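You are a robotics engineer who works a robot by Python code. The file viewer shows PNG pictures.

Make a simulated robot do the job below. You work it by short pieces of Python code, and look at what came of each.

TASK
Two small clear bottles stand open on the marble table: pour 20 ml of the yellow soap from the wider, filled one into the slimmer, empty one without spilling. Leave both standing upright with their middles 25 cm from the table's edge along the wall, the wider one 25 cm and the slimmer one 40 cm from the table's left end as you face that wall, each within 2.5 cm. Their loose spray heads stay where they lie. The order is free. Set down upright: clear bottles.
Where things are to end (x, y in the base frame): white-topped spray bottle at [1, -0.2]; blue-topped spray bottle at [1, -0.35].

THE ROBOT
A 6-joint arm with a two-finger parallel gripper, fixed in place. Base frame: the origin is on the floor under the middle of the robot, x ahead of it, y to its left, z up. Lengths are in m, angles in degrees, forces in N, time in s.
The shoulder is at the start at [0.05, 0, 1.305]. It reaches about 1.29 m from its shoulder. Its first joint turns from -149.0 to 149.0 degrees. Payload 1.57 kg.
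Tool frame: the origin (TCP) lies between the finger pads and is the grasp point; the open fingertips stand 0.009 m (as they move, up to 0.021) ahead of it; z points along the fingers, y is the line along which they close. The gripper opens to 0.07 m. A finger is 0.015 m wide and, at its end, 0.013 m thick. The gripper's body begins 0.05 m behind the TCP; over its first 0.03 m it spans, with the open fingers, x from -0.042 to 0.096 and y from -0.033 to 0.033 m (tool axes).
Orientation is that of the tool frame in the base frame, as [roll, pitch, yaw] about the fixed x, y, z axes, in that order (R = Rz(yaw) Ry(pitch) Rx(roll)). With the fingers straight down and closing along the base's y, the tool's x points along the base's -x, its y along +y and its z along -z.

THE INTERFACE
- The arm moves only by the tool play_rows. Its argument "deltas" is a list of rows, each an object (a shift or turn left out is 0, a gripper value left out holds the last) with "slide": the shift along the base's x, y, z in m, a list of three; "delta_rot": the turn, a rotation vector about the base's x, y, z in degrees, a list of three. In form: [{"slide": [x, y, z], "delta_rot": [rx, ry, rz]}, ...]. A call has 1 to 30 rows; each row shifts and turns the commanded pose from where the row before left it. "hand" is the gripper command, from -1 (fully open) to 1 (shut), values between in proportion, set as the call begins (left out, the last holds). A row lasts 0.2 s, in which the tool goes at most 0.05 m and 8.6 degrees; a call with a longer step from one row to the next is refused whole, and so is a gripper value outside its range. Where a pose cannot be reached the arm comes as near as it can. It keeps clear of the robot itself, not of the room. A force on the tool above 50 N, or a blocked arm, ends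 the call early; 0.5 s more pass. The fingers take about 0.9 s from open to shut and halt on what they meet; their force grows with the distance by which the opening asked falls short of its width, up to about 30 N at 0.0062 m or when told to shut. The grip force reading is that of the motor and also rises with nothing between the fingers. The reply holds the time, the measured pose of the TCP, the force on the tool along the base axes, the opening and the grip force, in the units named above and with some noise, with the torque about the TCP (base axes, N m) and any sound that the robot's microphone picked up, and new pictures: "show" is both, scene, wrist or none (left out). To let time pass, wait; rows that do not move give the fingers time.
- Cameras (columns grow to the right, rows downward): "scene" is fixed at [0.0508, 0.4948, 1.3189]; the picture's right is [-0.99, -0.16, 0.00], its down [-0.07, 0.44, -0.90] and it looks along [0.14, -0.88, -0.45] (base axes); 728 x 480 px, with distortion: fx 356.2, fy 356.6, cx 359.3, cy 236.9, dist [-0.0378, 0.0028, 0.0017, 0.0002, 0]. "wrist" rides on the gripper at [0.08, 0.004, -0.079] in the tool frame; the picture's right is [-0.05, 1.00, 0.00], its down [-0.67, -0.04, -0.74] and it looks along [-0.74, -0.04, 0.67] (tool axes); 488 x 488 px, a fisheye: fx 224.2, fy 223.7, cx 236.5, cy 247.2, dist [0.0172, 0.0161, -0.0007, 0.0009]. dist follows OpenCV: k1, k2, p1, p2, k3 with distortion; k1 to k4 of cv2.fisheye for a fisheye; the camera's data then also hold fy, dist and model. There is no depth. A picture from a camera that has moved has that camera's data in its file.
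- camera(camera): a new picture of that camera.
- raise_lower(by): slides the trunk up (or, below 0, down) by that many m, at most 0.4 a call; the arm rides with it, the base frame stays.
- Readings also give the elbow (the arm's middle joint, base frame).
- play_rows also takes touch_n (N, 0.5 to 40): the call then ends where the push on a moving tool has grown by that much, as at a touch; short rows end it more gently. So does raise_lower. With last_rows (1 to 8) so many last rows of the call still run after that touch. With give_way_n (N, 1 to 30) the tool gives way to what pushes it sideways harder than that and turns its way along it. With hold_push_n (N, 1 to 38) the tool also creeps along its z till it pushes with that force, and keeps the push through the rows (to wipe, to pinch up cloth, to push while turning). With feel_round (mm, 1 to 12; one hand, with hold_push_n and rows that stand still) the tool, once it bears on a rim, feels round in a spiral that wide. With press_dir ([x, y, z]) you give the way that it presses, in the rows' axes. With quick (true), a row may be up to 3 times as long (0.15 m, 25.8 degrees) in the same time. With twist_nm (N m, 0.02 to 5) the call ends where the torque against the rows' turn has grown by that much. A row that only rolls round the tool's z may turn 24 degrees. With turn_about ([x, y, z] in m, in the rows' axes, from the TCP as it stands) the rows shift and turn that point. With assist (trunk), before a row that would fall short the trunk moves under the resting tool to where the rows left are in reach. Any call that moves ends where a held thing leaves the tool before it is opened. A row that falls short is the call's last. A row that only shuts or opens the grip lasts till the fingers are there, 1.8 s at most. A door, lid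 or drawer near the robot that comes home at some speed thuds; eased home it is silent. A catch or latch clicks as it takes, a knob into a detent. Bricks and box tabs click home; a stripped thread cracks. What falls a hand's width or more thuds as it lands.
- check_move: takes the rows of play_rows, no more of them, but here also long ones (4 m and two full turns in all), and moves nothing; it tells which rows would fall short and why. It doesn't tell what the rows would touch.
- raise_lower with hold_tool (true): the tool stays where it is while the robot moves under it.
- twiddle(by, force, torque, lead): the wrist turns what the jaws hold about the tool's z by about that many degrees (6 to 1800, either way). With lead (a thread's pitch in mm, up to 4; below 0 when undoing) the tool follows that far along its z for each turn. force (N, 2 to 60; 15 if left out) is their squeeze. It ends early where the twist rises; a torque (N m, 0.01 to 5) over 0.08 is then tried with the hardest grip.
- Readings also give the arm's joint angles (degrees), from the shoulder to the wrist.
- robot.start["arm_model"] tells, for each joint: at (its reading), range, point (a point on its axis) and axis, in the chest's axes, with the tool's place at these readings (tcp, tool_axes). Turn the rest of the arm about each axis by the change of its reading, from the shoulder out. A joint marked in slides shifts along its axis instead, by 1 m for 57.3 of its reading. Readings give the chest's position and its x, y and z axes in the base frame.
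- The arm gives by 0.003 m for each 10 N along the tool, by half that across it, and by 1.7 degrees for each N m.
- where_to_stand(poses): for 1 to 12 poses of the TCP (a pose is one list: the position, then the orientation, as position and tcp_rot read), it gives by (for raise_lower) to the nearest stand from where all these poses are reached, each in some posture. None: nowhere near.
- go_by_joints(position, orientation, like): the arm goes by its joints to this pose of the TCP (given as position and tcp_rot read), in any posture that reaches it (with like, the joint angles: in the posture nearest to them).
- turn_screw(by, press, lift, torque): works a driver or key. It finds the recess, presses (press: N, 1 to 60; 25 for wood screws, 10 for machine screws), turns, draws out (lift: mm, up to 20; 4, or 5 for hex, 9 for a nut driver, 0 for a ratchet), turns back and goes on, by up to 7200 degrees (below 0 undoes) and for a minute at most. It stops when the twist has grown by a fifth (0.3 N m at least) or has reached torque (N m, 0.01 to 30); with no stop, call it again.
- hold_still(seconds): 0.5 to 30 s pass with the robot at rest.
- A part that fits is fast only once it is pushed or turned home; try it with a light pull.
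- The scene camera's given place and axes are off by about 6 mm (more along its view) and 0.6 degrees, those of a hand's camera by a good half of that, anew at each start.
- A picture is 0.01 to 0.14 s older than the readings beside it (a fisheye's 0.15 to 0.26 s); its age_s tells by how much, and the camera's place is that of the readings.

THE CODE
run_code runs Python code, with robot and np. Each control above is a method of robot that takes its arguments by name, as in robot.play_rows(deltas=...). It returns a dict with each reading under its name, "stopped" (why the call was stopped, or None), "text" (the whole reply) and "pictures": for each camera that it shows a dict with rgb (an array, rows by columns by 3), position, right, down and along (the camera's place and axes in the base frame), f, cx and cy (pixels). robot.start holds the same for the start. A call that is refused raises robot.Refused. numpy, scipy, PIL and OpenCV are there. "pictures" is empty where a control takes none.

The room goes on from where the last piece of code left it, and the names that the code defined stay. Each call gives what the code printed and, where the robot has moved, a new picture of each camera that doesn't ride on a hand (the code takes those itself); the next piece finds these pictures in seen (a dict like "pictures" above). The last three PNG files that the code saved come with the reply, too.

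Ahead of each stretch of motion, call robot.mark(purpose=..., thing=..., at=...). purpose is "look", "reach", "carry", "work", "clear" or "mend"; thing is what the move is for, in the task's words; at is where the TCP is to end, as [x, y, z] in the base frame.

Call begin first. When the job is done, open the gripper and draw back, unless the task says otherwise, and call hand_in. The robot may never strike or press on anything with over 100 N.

Request:
begin()

```text
The code runs in /workdir/runs/start0.
t: 0.0
position: [0.3646, -0.6461, 1.1184]
tcp_rot: [180.0, 0.1, 180.0]
wrist_force: [-0.6, -0.5, -0.4]
moment: [0.01, 0.0, 0.01]
gripper_width: 0.0696
finger_force: 0.2
joint angles: [64.1, 0.0, 7.3, 6.4, 0.0, -90.0, -64.1]
elbow: [0.3185, -0.5511, 1.3039]
trunk travel left (down, up): [-0.8, 0.17]
chest position: [0.0005, 0.0005, 1.3057]
chest axes: [[1.0, -0.0002, 0.0], [0.0002, 1.0, 0.0], [0.0, 0.0, 1.0]]
at 0 s; pictures: scene
```

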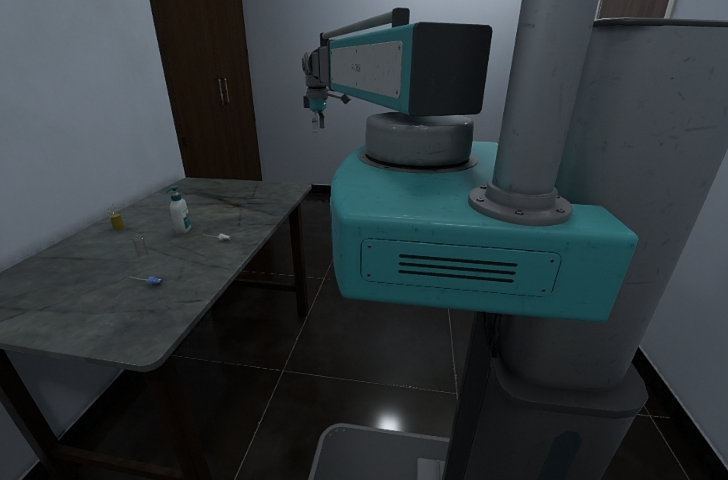

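```python
import json, cv2
from PIL import Image
s=robot.start
for k,v in s.items():
    if k!='pictures': print(k, v)
for c,p in s['pictures'].items():
    print(c,{k:v for k,v in p.items() if k!='rgb'})
r=robot.camera(camera='scene'); p=r['pictures']['scene']
im=Image.fromarray(p['rgb'])
im.crop((60,160,300,320)).resize((1440,960),Image.BICUBIC).save('a.png')
r=robot.camera(camera='wrist'); w=r['pictures']['wrist']
print({k:v for k,v in w.items() if k!='rgb'})
Image.fromarray(w['rgb']).resize((976,976),Image.BICUBIC).save('b.png')
```

```text
stopped None
text t: 0.0
position: [0.3646, -0.6461, 1.1184]
tcp_rot: [180.0, 0.1, 180.0]
wrist_force: [-0.6, -0.5, -0.4]
moment: [0.01, 0.0, 0.01]
gripper_width: 0.0696
finger_force: 0.2
joint angles: [64.1, 0.0, 7.3, 6.4, 0.0, -90.0, -64.1]
elbow: [0.3185, -0.5511, 1.3039]
trunk travel left (down, up): [-0.8, 0.17]
chest position: [0.0005, 0.0005, 1.3057]
chest axes: [[1.0, -0.0002, 0.0], [0.0002, 1.0, 0.0], [0.0, 0.0, 1.0]]
t 0.0
position [0.3646, -0.6461, 1.1184]
tcp_rot [180.0, 0.1, 180.0]
wrist_force [-0.6, -0.5, -0.4]
moment [0.01, 0.0, 0.01]
gripper_width 0.0696
finger_force 0.2
joint angles [64.1, 0.0, 7.3, 6.4, 0.0, -90.0, -64.1]
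elbow [0.3185, -0.5511, 1.3039]
trunk travel left (down, up) [-0.8, 0.17]
chest position [0.0005, 0.0005, 1.3057]
chest axes [[1.0, -0.0002, 0.0], [0.0002, 1.0, 0.0], [0.0, 0.0, 1.0]]
arm_model {'at': [64.06, 0.0, 7.25, 6.42, -0.01, -89.99, -64.05], 'range': [[-147.0, 147.0], [0.0, 0.0], [0.0, 18.0], [0.0, 18.0], [-164.0, 164.0], [-115.0, 115.0], [-172.0, 172.0]], 'point': [[0.05, 0.0, -0.1098], [0.05, 0.0001, 0.0002], [0.2628, -0.4375, 0.0002], [0.3206, -0.5563, 0.0002], [0.3206, -0.5563, 0.0002], [0.3643, -0.6462, 0.0002], [0.3643, -0.6462, -0.0648]], 'axis': [[0.0, 0.0, -1.0], [0.0, 0.0, 0.0], [0.4374, -0.8993, 0.0], [0.4374, -0.8993, 0.0], [0.4374, -0.8993, 0.0], [-0.8993, -0.4374, 0.0001], [0.0, -0.0003, -1.0]], 'slides': [False, False, True, True, False, False, False], 'tcp': [0.3643, -0.6462, -0.1859], 'tool_axes': [[-1.0, 0.0002, 0.0], [0.0002, 1.0, -0.0003], [0.0, -0.0003, -1.0]]}
scene {'position': array([0.0508, 0.4948, 1.3189]), 'right': array([-0.9871, -0.16  ,  0.    ]), 'down': array([-0.0712,  0.4393, -0.8955]), 'along': array([ 0.1433, -0.884 , -0.445 ]), 'f': 356.2, 'cx': 359.3, 'cy': 236.9, 'fy': 356.6, 'dist': array([-0.0378,  0.0028,  0.0017,  0.0002,  0.    ]), 'model': 'radial', 'age_s': 0.122}
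wrist {'position': array([ 0.2819, -0.6419,  1.1987]), 'right': array([ 5.440e-02,  9.986e-01, -4.000e-04]), 'down': array([ 0.6666, -0.036 ,  0.7445]), 'along': array([ 0.7434, -0.0407, -0.6676]), 'f': 224.2, 'cx': 236.5, 'cy': 247.2, 'fy': 223.7, 'dist': array([ 0.0172,  0.0161, -0.0007,  0.0009]), 'model': 'fisheye', 'age_s': 0.241}
{'position': array([ 0.2819, -0.6419,  1.1987]), 'right': array([ 5.440e-02,  9.986e-01, -4.000e-04]), 'down': array([ 0.6666, -0.036 ,  0.7445]), 'along': array([ 0.7434, -0.0407, -0.6676]), 'f': 224.2, 'cx': 236.5, 'cy': 247.2, 'fy': 223.7, 'dist': array([ 0.0172,  0.0161, -0.0007,  0.0009]), 'model': 'fisheye', 'age_s': 0.241}
at 0 s; pictures: a.png, b.png
```

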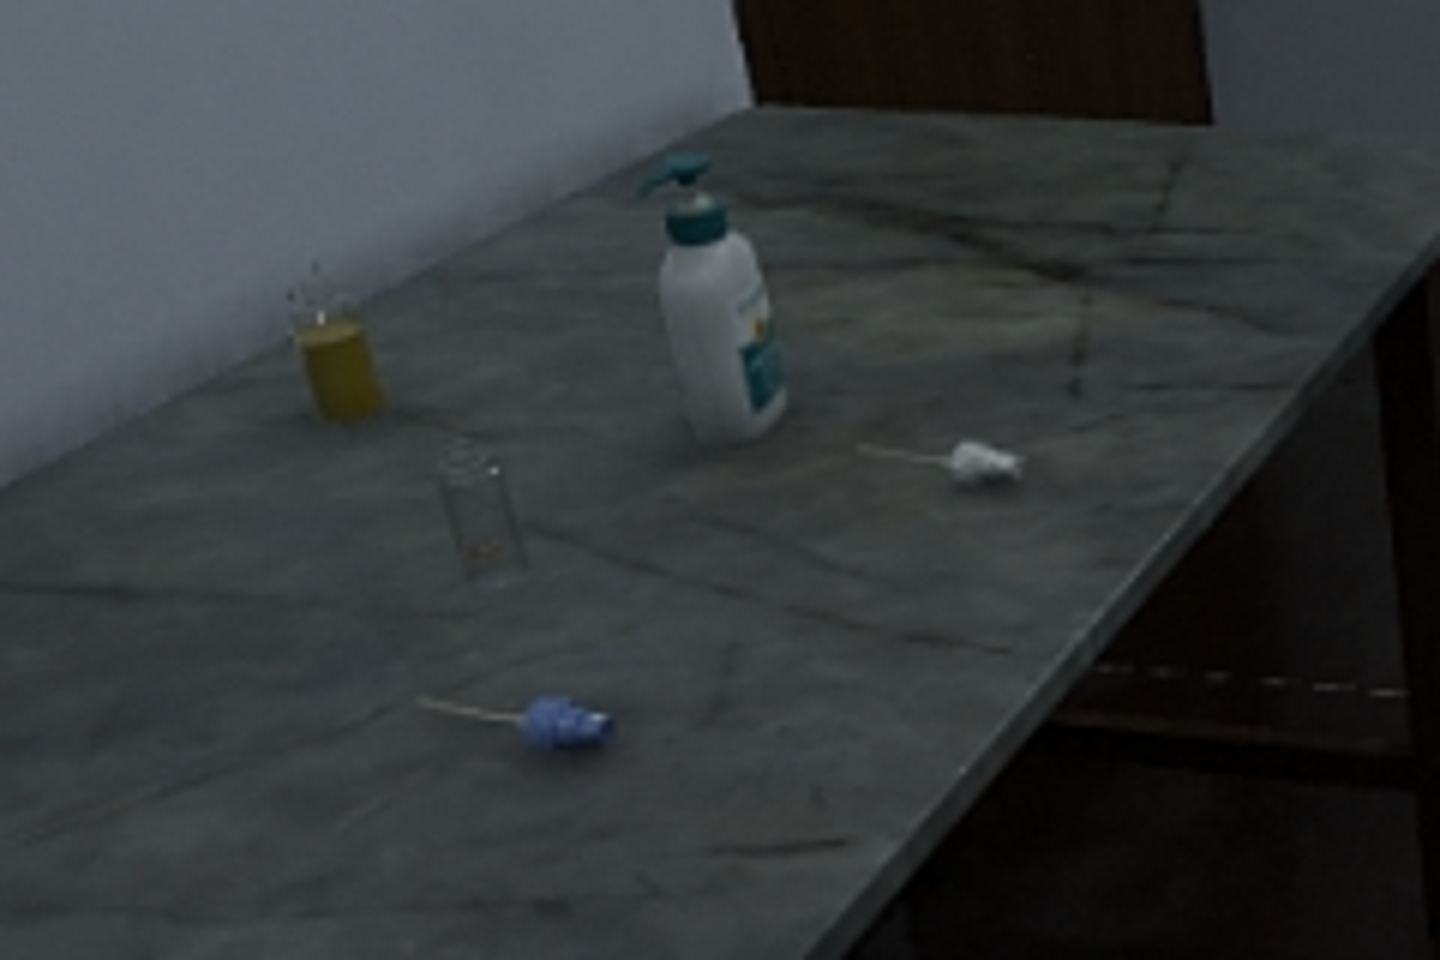

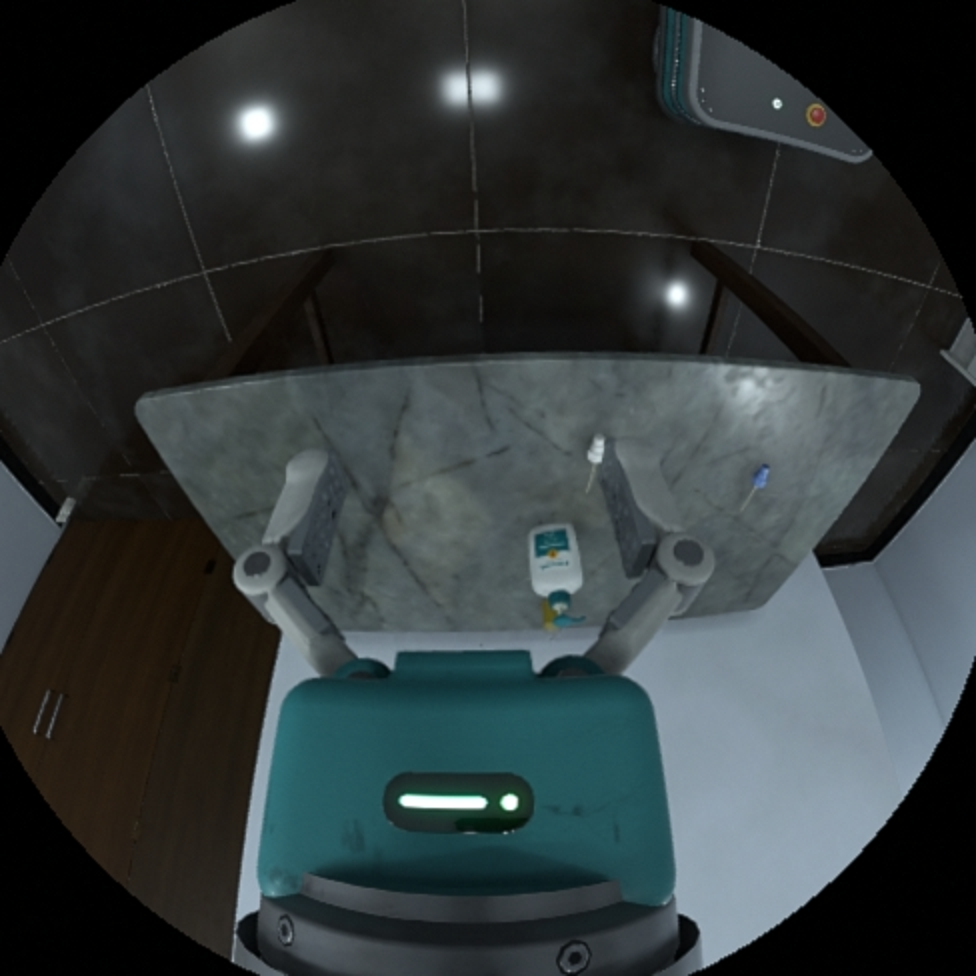

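```python
from scipy.spatial.transform import Rotation as Rot
from PIL import ImageDraw
def K(p): return np.array([[p['f'],0,p['cx']],[0,p['fy'],p['cy']],[0,0,1.]])
def Rc(p): return np.stack([p['right'],p['down'],p['along']],1).astype(float)
def ray(p,uv):
    uv=np.array(uv,float).reshape(-1,1,2)
    if p['model']=='fisheye': n=cv2.fisheye.undistortPoints(uv,K(p),np.array(p['dist'],float))
    else: n=cv2.undistortPoints(uv,K(p),np.array(p['dist'],float))
    n=n.reshape(-1,2); d=np.c_[n,np.ones(len(n))]@Rc(p).T
    d/=np.linalg.norm(d,axis=1)[:,None]
    return d[0] if len(d)==1 else d
def proj(p,X):
    X=np.array(X,float).reshape(-1,3); c=(X-p['position'])@Rc(p)
    if p['model']=='fisheye':
        r=np.hypot(c[:,0],c[:,1]); th=np.arctan2(r,c[:,2]); k=p['dist']
        td=th*(1+k[0]*th**2+k[1]*th**4+k[2]*th**6+k[3]*th**8)
        u=np.c_[p['f']*td*c[:,0]/r+p['cx'],p['fy']*td*c[:,1]/r+p['cy']]
    else:
        u=cv2.projectPoints(c,np.zeros(3),np.zeros(3),K(p),np.array(p['dist'],float))[0].reshape(-1,2)
    return u[0] if len(u)==1 else u
def onz(p,uv,z):
    d=ray(p,uv); o=np.array(p['position'])
    return o+d*((z-o[2])/d[...,2])[...,None] if d.ndim>1 else o+d*(z-o[2])/d[2]
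def tri(*obs):
    A=np.zeros((3,3));b=np.zeros(3)
    for p,uv in obs:
        d=ray(p,uv);M=np.eye(3)-np.outer(d,d);A+=M;b+=M@p['position']
    X=np.linalg.solve(A,b)
    return X,[np.round(proj(p,X)-uv,2) for p,uv in obs]
def shot(cam,n=8):
    ps=[robot.camera(camera=cam)['pictures'][cam] for _ in range(n)]
    q=dict(ps[-1]); q['rgb']=np.mean([x['rgb'].astype(float) for x in ps],0)
    for k in ['position','right','down','along']: q[k]=np.mean([x[k] for x in ps],0)
    return q
def crop(p,box,sc,name,gain=1.0,marks=[],lines=[],grid=10,auto=False):
    x0,y0,x1,y1=box
    a=np.array(p['rgb'],float)[y0:y1,x0:x1]*gain
    if auto:
        lo,hi=np.percentile(a,[0.3,99.7]); a=(a-lo)/(hi-lo)*255
    a=cv2.resize(a,None,fx=sc,fy=sc,interpolation=cv2.INTER_CUBIC)
    im=Image.fromarray(np.clip(a,0,255).astype(np.uint8)); d=ImageDraw.Draw(im)
    T=lambda u:((u[0]-x0+.5)*sc,(u[1]-y0+.5)*sc)
    if grid:
        for x in range(-(-x0//grid)*grid,x1,grid):
            X=T((x,0))[0]; d.line([(X,0),(X,8)],fill='yellow'); d.text((X+2,8),str(x),fill='yellow')
        for y in range(-(-y0//grid)*grid,y1,grid):
            Y=T((0,y))[1]; d.line([(0,Y),(8,Y)],fill='yellow'); d.text((10,Y-5),str(y),fill='yellow')
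    for m in marks:
        X,Y=T(m); d.ellipse([X-2,Y-2,X+2,Y+2],fill='red')
    for l in lines: d.line([T(u) for u in l],fill='red',width=1)
    im.save(name)
S0=shot('scene',16); W0=shot('wrist',16)
crop(S0,(100,195,165,265),14,'a.png',auto=True,grid=5)
crop(W0,(240,200,420,330),7,'b.png',gain=1.5)
crop(S0,(0,160,330,400),4,'c.png',gain=1.8,grid=20)
print(robot.camera(camera='scene').get('t'))
```

```text
None
at 0 s; pictures: a.png, b.png, c.png
```

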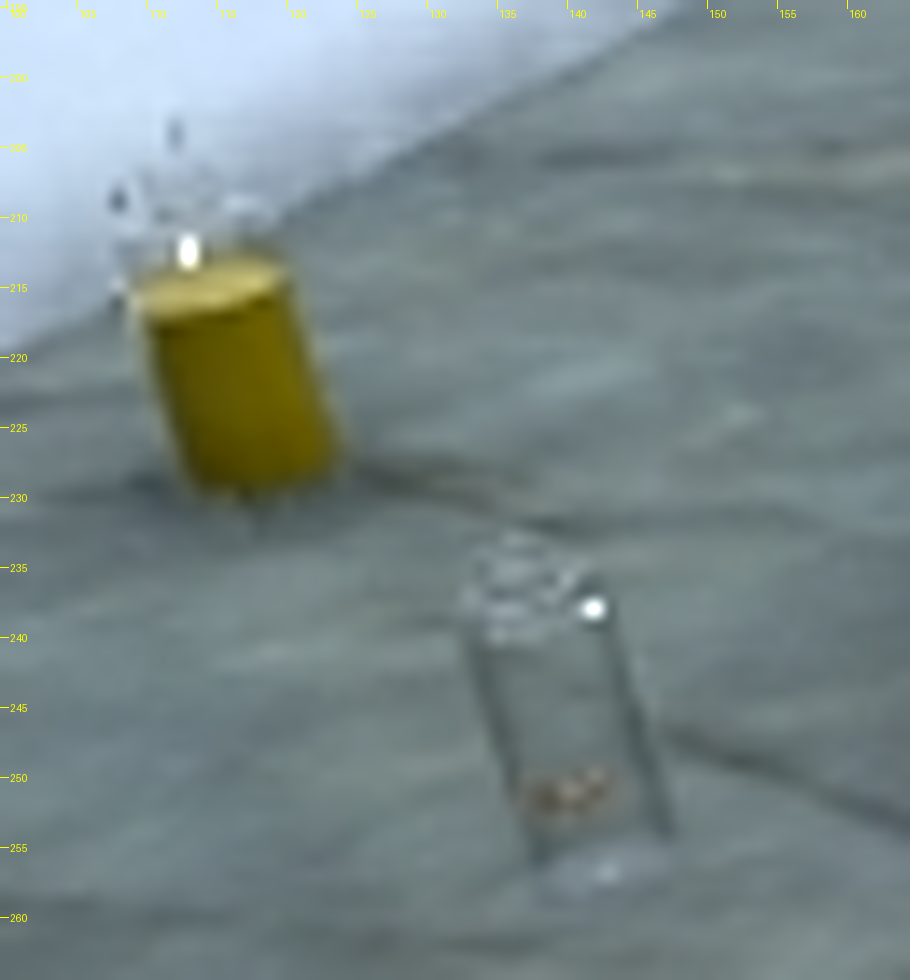

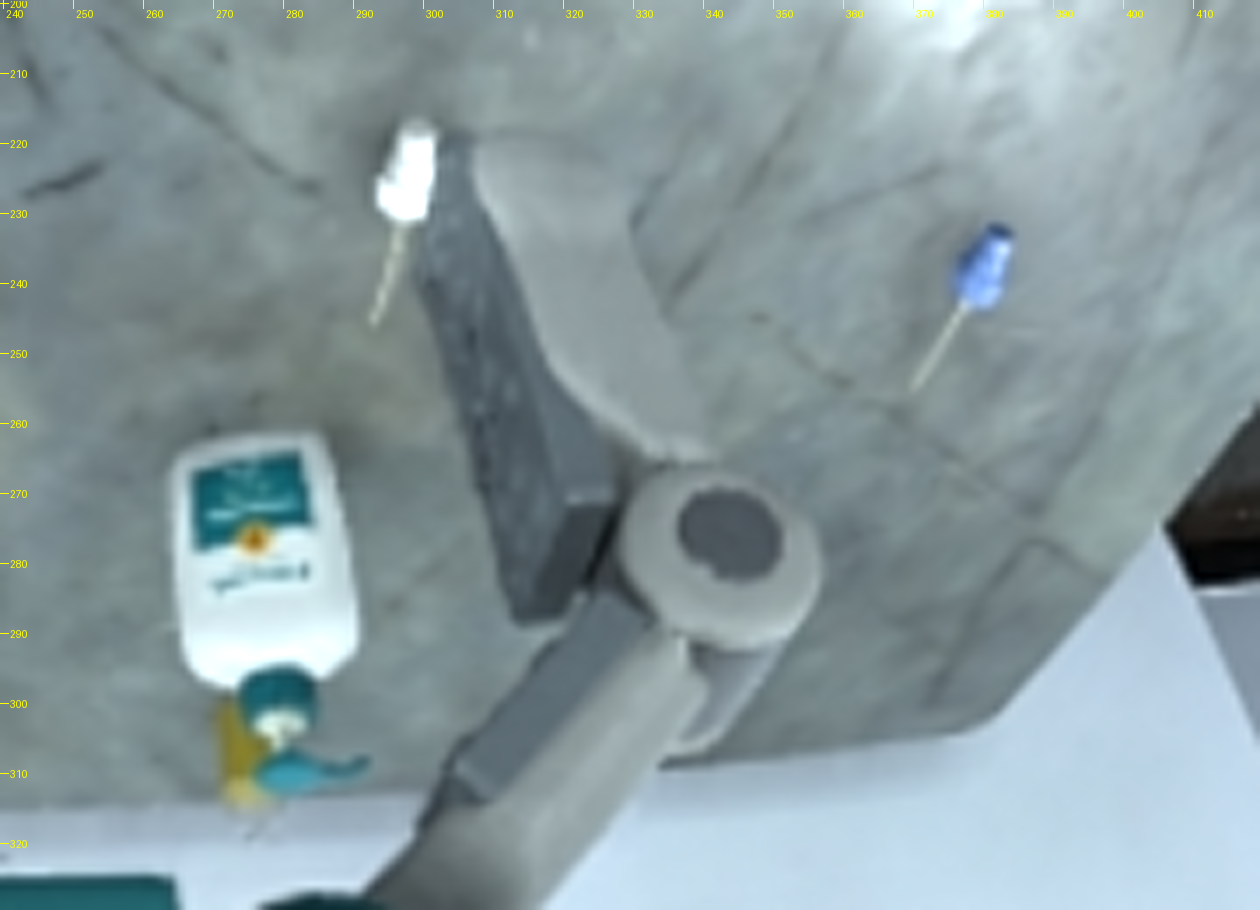

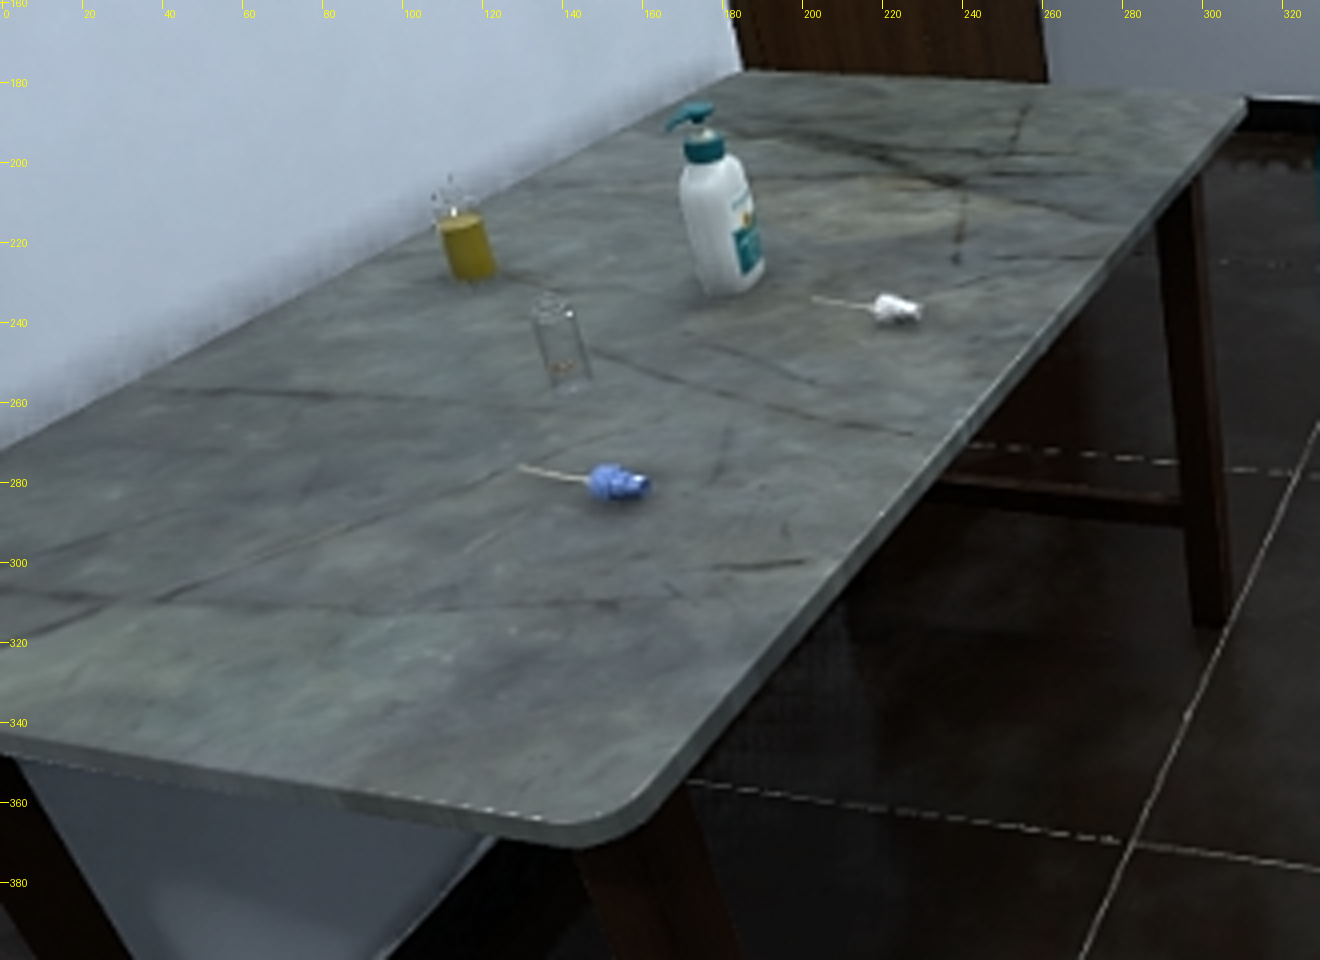

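```python
pairs={'blue tube tip':((129,276.2),(370,255)),'blue tube root':((146,279.4),(377,243.5)),'white tip':((202.5,234),(293,245.6)),'white root':((217.5,236),(296.6,231.5)),
'pump top':((173.5,186.5),(280.5,310)),'spout':((166.3,191.5),(291.5,308.5)),'logo':((186.3,214),(275.8,276.3)),'yellow top':((114.3,214.8),(274.5,313)),'vein':((238.7,224.5),(254,223))}
for k,(a,b) in pairs.items(): 
    X,e=tri((S0,a),(W0,b)); print(k,X.round(4),e)
for z in [0.74,0.75,0.76]:
    print(z)
    for k,uv in {'front':[(160,356),(220,287),(309,184)],'left':[(0,342),(130,364)],'wall':[(0,271),(140,199),(182,177)],'right':[(200,177),(300,183)],'yellow':[(117.8,228.3),(0,0)],'slim':[(142.7,256.6),(0,0)],'pump':[(182,229),(0,0)]}.items():
        print(' ',k,onz(S0,uv,z)[:,:2].round(3).tolist())
    print(' W',onz(W0,[(458,193),(70,200),(381,303),(240,315)],z).round(3).tolist())
```

```text
blue tube tip [ 0.8203 -0.2246  0.7784] [array([1.37, 1.22]), array([0.17, 1.47])]
blue tube root [ 0.7642 -0.2212  0.7768] [array([1.18, 0.98]), array([0.15, 1.28])]
white tip [ 0.7592 -0.5054  0.7793] [array([1.27, 1.12]), array([0.22, 1.96])]
white root [ 0.7022 -0.5028  0.7783] [array([1.05, 0.84]), array([0.2 , 1.65])]
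pump top [ 0.8641 -0.5489  0.9298] [array([1.17, 1.74]), array([0.14, 2.38])]
spout [ 0.87   -0.5154  0.9236] [array([1.11, 1.6 ]), array([0.14, 2.13])]
logo [ 0.8418 -0.5542  0.8275] [array([1.27, 1.41]), array([0.18, 2.14])]
yellow top [ 1.127  -0.5327  0.8158] [array([0.97, 1.31]), array([0.08, 1.36])]
vein [ 0.6786 -0.6171  0.77  ] [array([1.68, 1.24]), array([0.39, 2.86])]
0.74
  front [[0.577, -0.004], [0.579, -0.274], [0.596, -1.226]]
  left [[0.986, 0.026], [0.627, 0.029]]
  wall [[1.326, -0.237], [1.33, -0.89], [1.342, -1.244]]
  right [[1.239, -1.258], [0.648, -1.235]]
  yellow [[1.184, -0.581], [-3.782, 3.632]]
  slim [[0.927, -0.396], [-3.782, 3.632]]
  pump [[0.925, -0.615], [-3.782, 3.632]]
 W [[0.568, 0.062, 0.74], [0.559, -1.146, 0.74], [1.283, 0.08, 0.74], [1.286, -0.68, 0.74]]
0.75
  front [[0.568, 0.005], [0.57, -0.261], [0.586, -1.196]]
  left [[0.969, 0.034], [0.617, 0.037]]
  wall [[1.304, -0.225], [1.308, -0.866], [1.32, -1.214]]
  right [[1.219, -1.228], [0.637, -1.205]]
  yellow [[1.164, -0.562], [-3.716, 3.578]]
  slim [[0.912, -0.381], [-3.716, 3.578]]
  pump [[0.91, -0.595], [-3.716, 3.578]]
 W [[0.562, 0.047, 0.75], [0.553, -1.135, 0.75], [1.261, 0.064, 0.75], [1.264, -0.679, 0.75]]
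0.76
  front [[0.559, 0.013], [0.561, -0.248], [0.577, -1.166]]
  left [[0.953, 0.042], [0.607, 0.045]]
  wall [[1.282, -0.212], [1.286, -0.842], [1.298, -1.184]]
  right [[1.198, -1.197], [0.627, -1.175]]
  yellow [[1.145, -0.544], [-3.65, 3.524]]
  slim [[0.896, -0.365], [-3.65, 3.524]]
  pump [[0.895, -0.576], [-3.65, 3.524]]
 W [[0.555, 0.031, 0.76], [0.547, -1.124, 0.76], [1.24, 0.048, 0.76], [1.242, -0.678, 0.76]]
at 0 s; pictures: none, as the robot has not moved
```

```python
crop(S0,(285,0,425,145),7,'a.png',gain=1.8)
def Rtool(head,pitch):
    h=np.radians(head);a=np.radians(pitch)
    z=np.array([np.cos(h)*np.cos(a),np.sin(h)*np.cos(a),-np.sin(a)])
    x=np.array([np.cos(h)*np.sin(a),np.sin(h)*np.sin(a),np.cos(a)])
    return np.stack([x,np.cross(z,x),z],1)
def rpy(R): return Rot.from_matrix(R).as_euler('xyz',degrees=True)
def Rof(e): return Rot.from_euler('xyz',e,degrees=True).as_matrix()
Rg=Rtool(-23,20); print(rpy(Rg))
print(robot.where_to_stand(poses=[[0.89,-0.36,0.80,*rpy(Rg)]]))
print(robot.where_to_stand(poses=[[0.89,-0.36,0.80,*rpy(Rg)],[0.89,-0.36,0.95,*rpy(Rg)]]))
for dz in [-0.03,-0.06,-0.1,-0.3]:
    print(dz,robot.check_move(deltas=[{'slide':[0,0,dz]}])['text'])
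R0=Rof(s['tcp_rot']); rv=Rot.from_matrix(Rg@R0.T).as_rotvec(degrees=True); print(rv)
print(robot.check_move(deltas=[{'slide':list((np.array([0.78,-0.313,0.86])-s['position'])/20),'delta_rot':list(rv/20)}]*20)['text'])
```

```text
[180. -70. -23.]
{'stopped': None, 'text': 'by: None', 'by': None, 'pictures': {}}
{'stopped': None, 'text': 'by: None', 'by': None, 'pictures': {}}
-0.03 would fall short: row 1 (row 1: the arm can't take that pose from this posture; short by 0.029 m and 0.0 degrees; no clear posture reaches the last pose from here; with assist the robot looks for a place from which the rows are in reach)
-0.06 would fall short: row 1 (row 1: the arm can't take that pose from this posture; short by 0.059 m and 0.0 degrees; no clear posture reaches the last pose from here; with assist the robot looks for a place from which the rows are in reach)
-0.1 would fall short: row 1 (row 1: the arm can't take that pose from this posture; short by 0.099 m and 0.0 degrees; the last pose is in reach with the trunk moved by -0.1 m; with assist the robot looks for a place from which the rows are in reach)
-0.3 would fall short: row 1 (row 1: the arm can't take that pose from this posture; short by 0.299 m and 0.0 degrees; the last pose is in reach with the trunk moved by -0.3 m; with assist the robot looks for a place from which the rows are in reach)
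[-91.95770245  18.70900601 131.08558995]
would fall short: row 1, 2, 3, 4, 5, 6, 7, 8, 9, 10, 11, 12, 13, 14, 15, 16, 17, 18, 19, 20 (row 1: the arm can't take that pose from this posture; short by 0.027 m and 7.0 degrees; no clear posture reaches the last pose from here; with assist the robot looks for a place from which the rows are in reach)
at 0 s; pictures: scene, a.png
```

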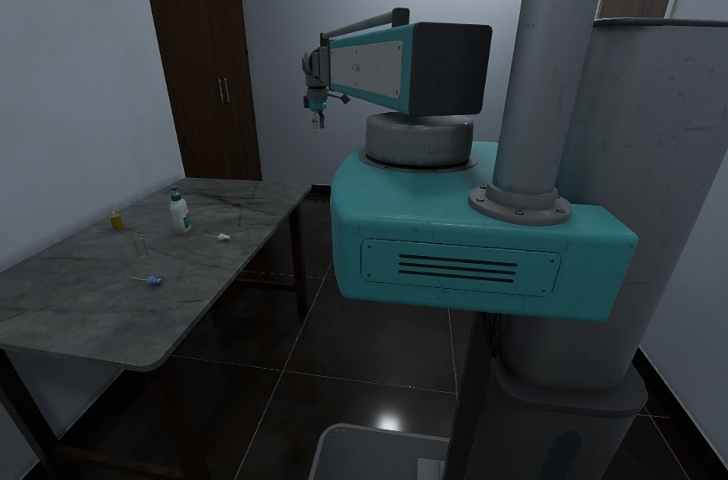

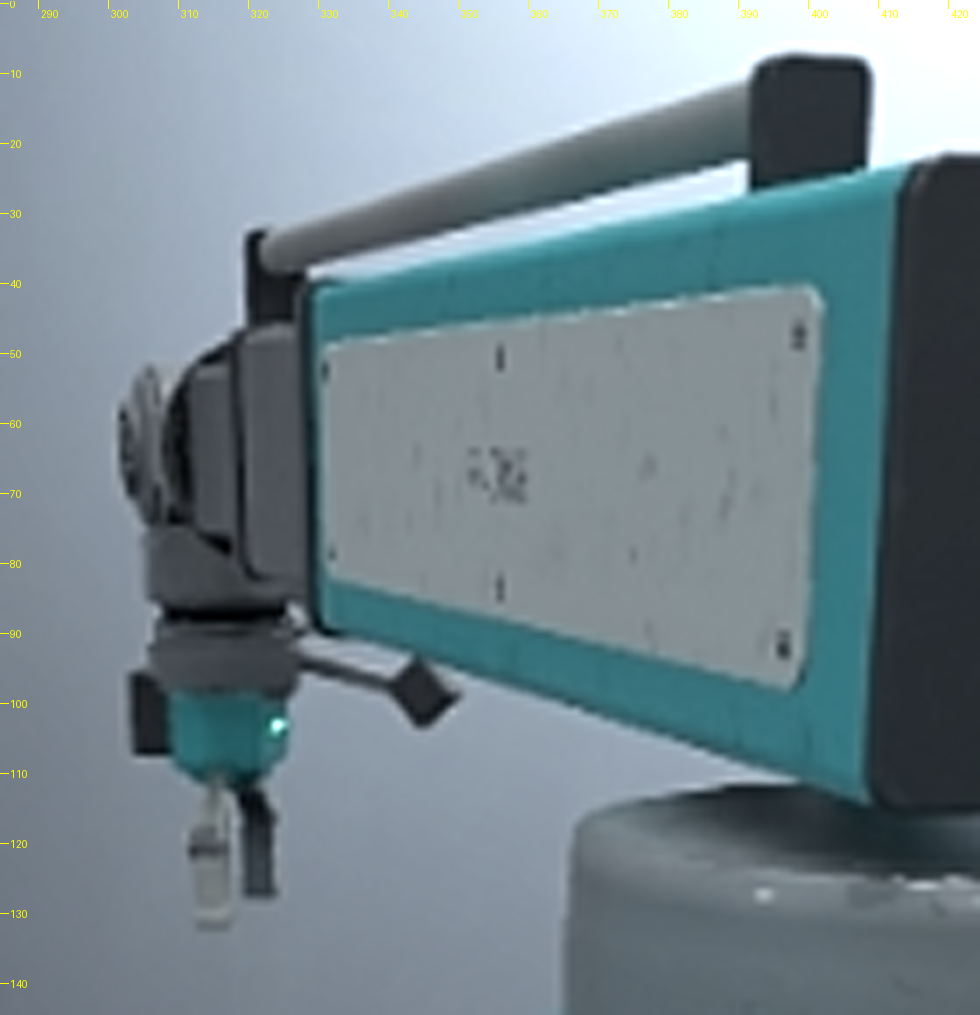

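```python
L=0.186
R00=np.array([[0,0,1],[0,1,0],[-1,0,0.]])
def rz(a): return Rot.from_euler('z',a,degrees=True).as_matrix()
def rx(a): return Rot.from_euler('x',a,degrees=True).as_matrix()
def ry(a): return Rot.from_euler('y',a,degrees=True).as_matrix()
def fk(q,zc):
    q1,r,q4,q5,q6=q
    R=rz(-q1)@rx(q4)@ry(-q5)@rx(q6)@R00
    W=np.array([0.05,0,zc])+rz(-q1)@[r,0,0]
    return W+L*R[:,2],R
def ik(P,R):
    W=np.array(P)-L*R[:,2]; q1=-np.degrees(np.arctan2(W[1],W[0]-0.05)); r=np.hypot(W[1],W[0]-0.05)
    M=rz(q1)@R@R00.T
    a,b,c=Rot.from_matrix(M).as_euler('XYX',degrees=True)
    return np.array([q1,r,a,-b,c]),W[2]
def qof(rd):
    j=rd['joint angles']; return np.array([j[0],0.48+(j[2]+j[3])/57.3,j[4],j[5],j[6]])
def rows_from(poses):
    out=[]
    for (P0,R0),(P1,R1) in zip(poses[:-1],poses[1:]):
        out.append({'slide':[float(v) for v in P1-P0],'delta_rot':[float(v) for v in Rot.from_matrix(R1@R0.T).as_rotvec(degrees=True)]})
    return out
def ease(n):
    t=np.linspace(0,1,n+1); return 0.5*t+0.5*(0.5-0.5*np.cos(np.pi*t))
def mx(rows): return max(np.linalg.norm(r['slide']) for r in rows),max(np.linalg.norm(r['delta_rot']) for r in rows)
q0=np.array([64.06,0.48+13.67/57.3,0,-90,-64.05]); zc=1.305
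print(fk(q0,zc)[0],rpy(fk(q0,zc)[1]))
Rg=Rtool(-33,20)
q1_,_=ik([0.815,-0.311,0.8],Rg); print(q1_,_)
poses=[fk(q0+(q1_-q0)*t,zc) for t in ease(26)]
rows=rows_from(poses); print(mx(rows)); print(robot.check_move(deltas=rows)['text'])
```

```text
[ 0.36432339 -0.64617499  1.119     ] [180.     0.   179.99]
[  19.23730979    0.65498799  -33.16974253  -24.11692979 -144.39215595] 0.8636157466585744
(np.float64(0.030551018048000044), np.float64(7.70356917033806))
every row is in reach
at 0 s; pictures: scene
```

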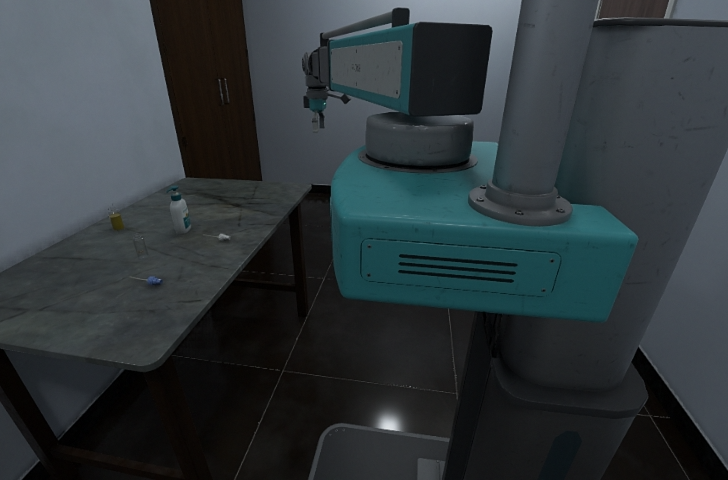

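```python
robot.mark(purpose='reach',thing='slimmer, empty clear bottle',at=[0.89,-0.36,0.80])
rd=robot.play_rows(deltas=rows); print(rd['text'])
W1=shot('wrist',12); S1=shot('scene',8); rd1=rd
if rd['stopped'] is None:
    rd=robot.raise_lower(by=-0.34); print(rd['text'])
    W2=shot('wrist',16); S2=shot('scene',8); rd2=rd
    crop(W1,(0,0,488,488),2,'a.png',gain=1.3,grid=50)
    crop(W2,(0,0,488,488),2,'b.png',gain=1.3,grid=50)
```

```text
t: 6.2
position: [0.8157, -0.3097, 1.2413]
tcp_rot: [-180.0, -70.1, -33.3]
wrist_force: [-0.9, 0.6, -1.2]
moment: [-0.03, 0.03, -0.04]
gripper_width: 0.0696
finger_force: 0.0
joint angles: [19.0, 0.0, 5.4, 4.7, -33.8, -24.2, -143.7]
elbow: [0.5733, -0.1814, 1.3049]
joints allow a turn about the tool's z of: [310.0, -30.0]
trunk travel left (down, up): [-0.8, 0.17]
chest position: [0.0006, 0.0006, 1.3056]
chest axes: [[1.0, -0.0001, -0.0001], [0.0001, 1.0, 0.0], [0.0001, 0.0, 1.0]]
t: 10.3
position: [0.8163, -0.3117, 0.9024]
tcp_rot: [-179.8, -70.2, -33.3]
wrist_force: [-0.3, -0.1, 0.0]
moment: [0.0, 0.0, 0.0]
gripper_width: 0.0696
finger_force: 0.0
joint angles: [19.1, 0.0, 5.4, 4.7, -33.8, -24.1, -143.6]
elbow: [0.576, -0.1804, 0.9673]
trunk travel left (down, up): [-0.46, 0.51]
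chest position: [0.0009, 0.0, 0.9641]
chest axes: [[1.0, -0.0001, -0.0002], [0.0001, 1.0, 0.0], [0.0002, 0.0, 1.0]]
at 11 s; pictures: scene, a.png, b.png
```

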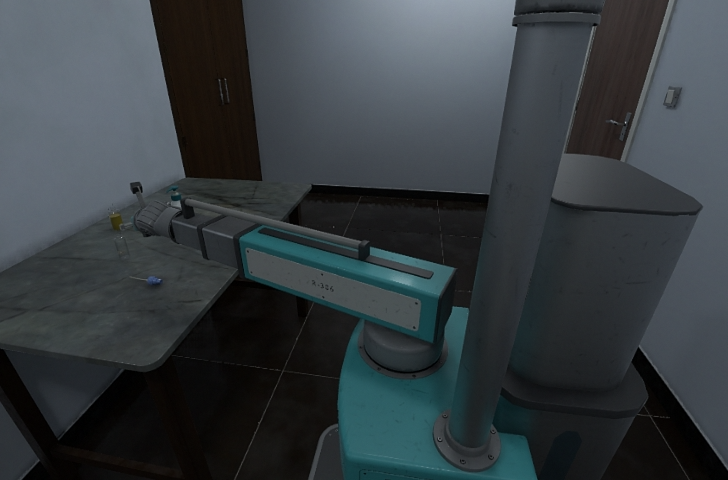

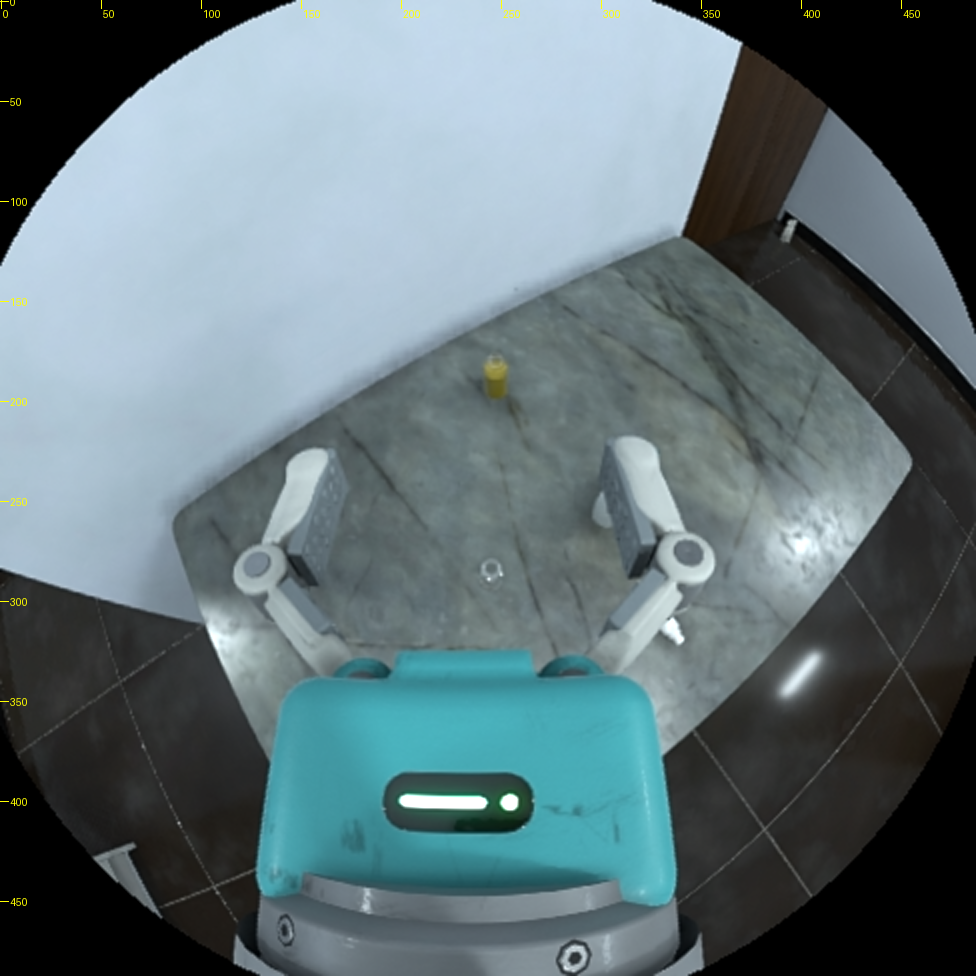

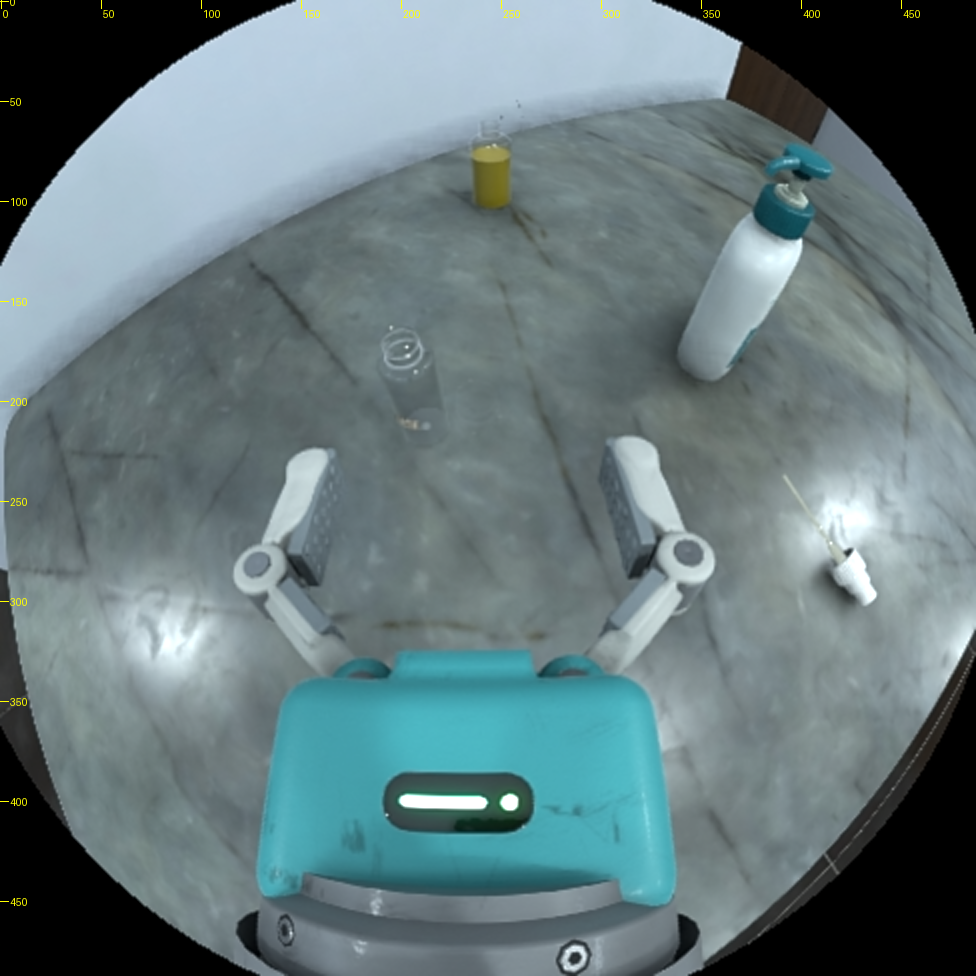

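```python
S2b=shot('scene',8); W2b=shot('wrist',12)
ims=[]
for i,p in enumerate([S0,S1,S2,S2b]):
    crop(p,(90,175,200,295),5,'t.png',gain=1.8); ims.append(np.array(Image.open('t.png')))
import os; os.remove('t.png')
Image.fromarray(np.vstack([np.hstack(ims[:2]),np.hstack(ims[2:])])).save('a.png')
crop(W2b,(175,150,245,230),12,'b.png',auto=True,grid=5)
crop(W2b,(220,50,275,112),14,'c.png',auto=True,grid=5)
for p in [W1,W2,W2b]: print({k:p[k].round(4) for k in ['position','right','down','along']})
```

```text
{'position': array([ 0.774 , -0.2879,  1.3441]), 'right': array([-0.5595, -0.8274, -0.0501]), 'down': array([-0.758 ,  0.5352, -0.3728]), 'along': array([ 0.3352, -0.1706, -0.9265])}
{'position': array([ 0.7722, -0.2882,  1.0049]), 'right': array([-0.5602, -0.8269, -0.0502]), 'down': array([-0.7576,  0.5359, -0.3727]), 'along': array([ 0.335 , -0.1707, -0.9266])}
{'position': array([ 0.7722, -0.2882,  1.0049]), 'right': array([-0.5602, -0.8269, -0.0502]), 'down': array([-0.7576,  0.5359, -0.3727]), 'along': array([ 0.335 , -0.1707, -0.9266])}
at 11 s; pictures: a.png, b.png, c.png
```

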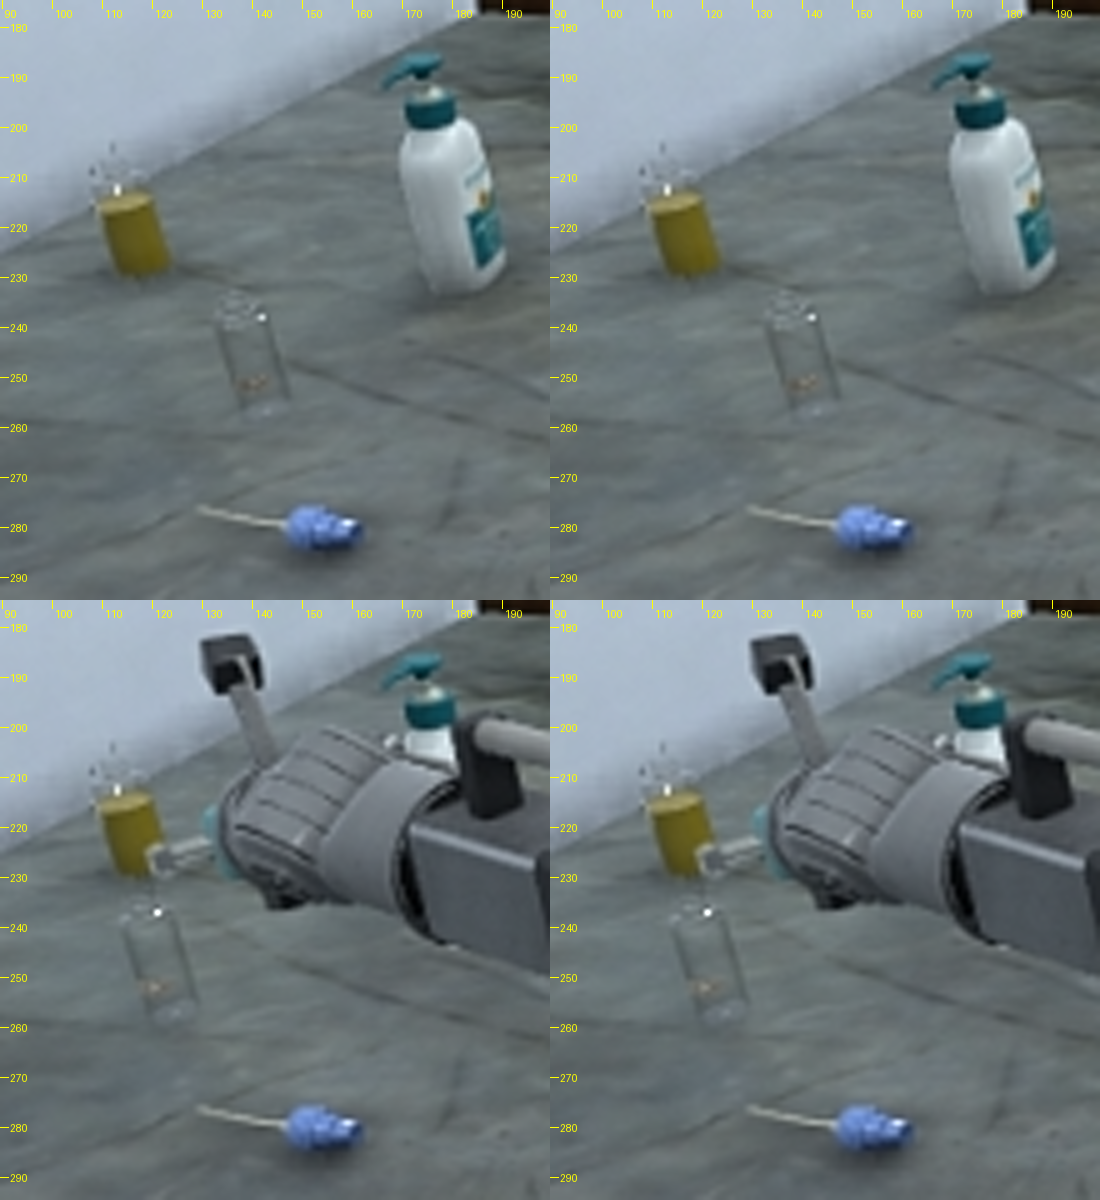

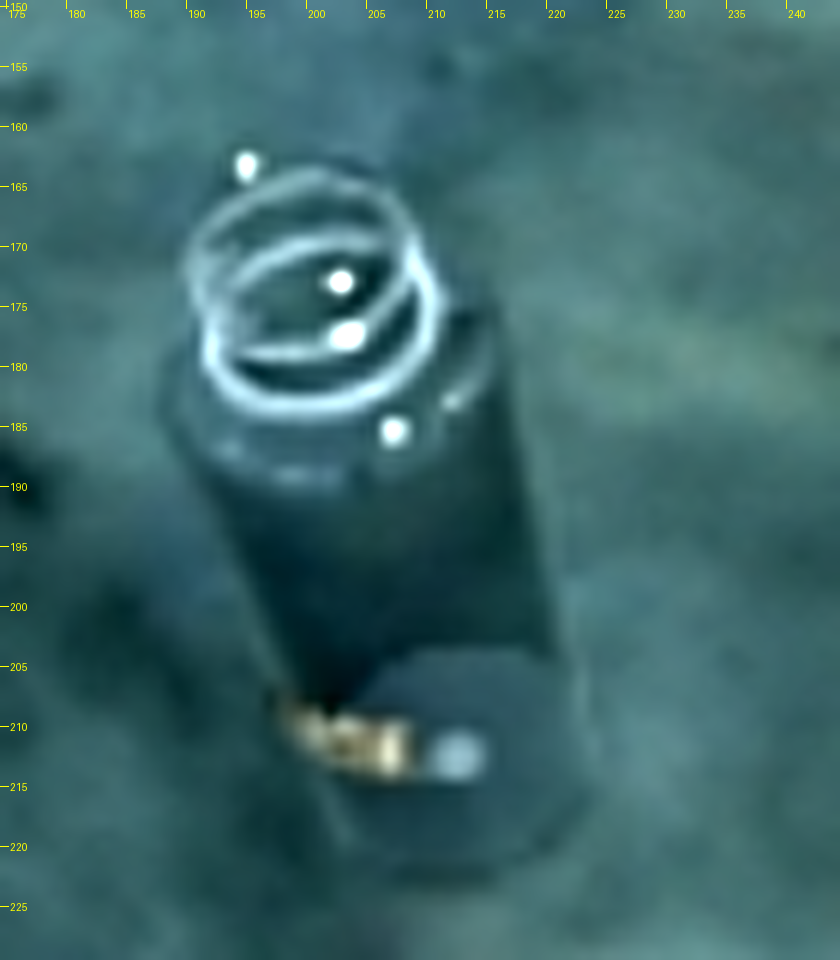

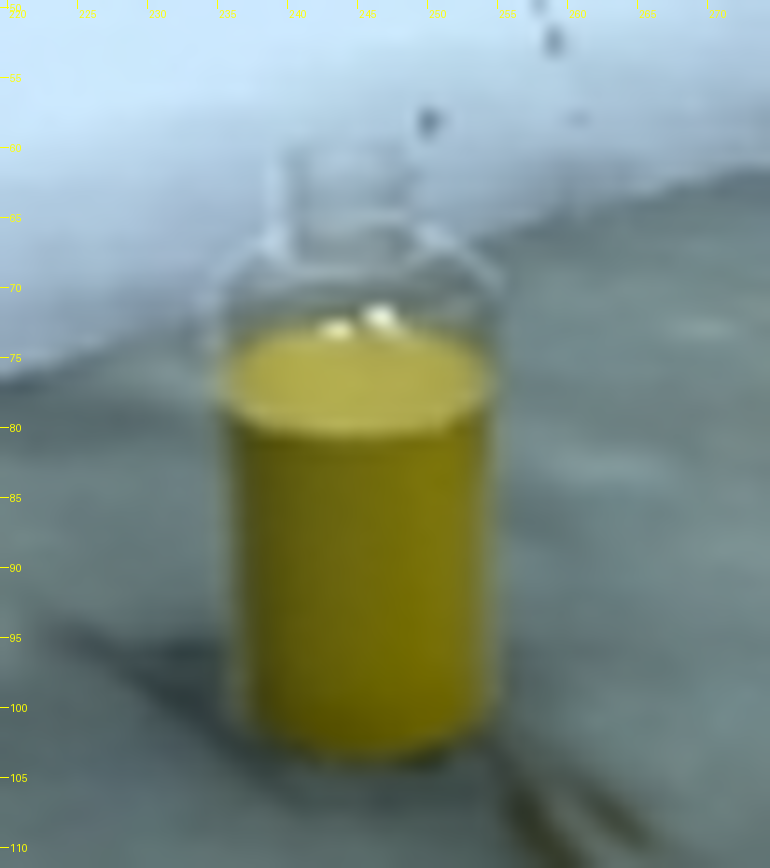

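```python
from scipy.optimize import least_squares
from scipy.ndimage import gaussian_filter
def wmask():
    m=np.zeros((488,488),np.uint8); cv2.circle(m,(236,247),250,1,-1)
    cv2.fillPoly(m,[np.array([(138,220),(178,218),(178,300),(195,320),(285,320),(296,290),(294,212),(335,212),(362,280),(350,315),(335,335),(365,487),(110,487),(130,335),(110,285)])],0)
    return m
GX0,GY0,GS=0.52,-1.18,0.002
gx,gy=np.meshgrid(np.arange(GX0,1.28,GS),np.arange(GY0,0.08,GS))
def rect(p,zt,mask=None):
    X=np.c_[gx.ravel(),gy.ravel(),np.full(gx.size,zt)]
    u=proj(p,X).astype(np.float32); mu=u[:,0].reshape(gx.shape); mv=u[:,1].reshape(gx.shape)
    a=cv2.remap(np.array(p['rgb'],np.float32),mu,mv,cv2.INTER_CUBIC)
    m=cv2.remap(np.ones(p['rgb'].shape[:2],np.uint8) if mask is None else mask,mu,mv,cv2.INTER_NEAREST)
    return a,m
out=[]
for p,m in [(S0,None),(W0,wmask()),(W1,wmask()),(W2b,wmask())]:
    a,mm=rect(p,0.755,m); out.append(np.clip(a*mm[...,None]*1.8,0,255).astype(np.uint8))
Image.fromarray(np.hstack(out)).save('a.png')
```

```text
at 11 s; pictures: a.png
```

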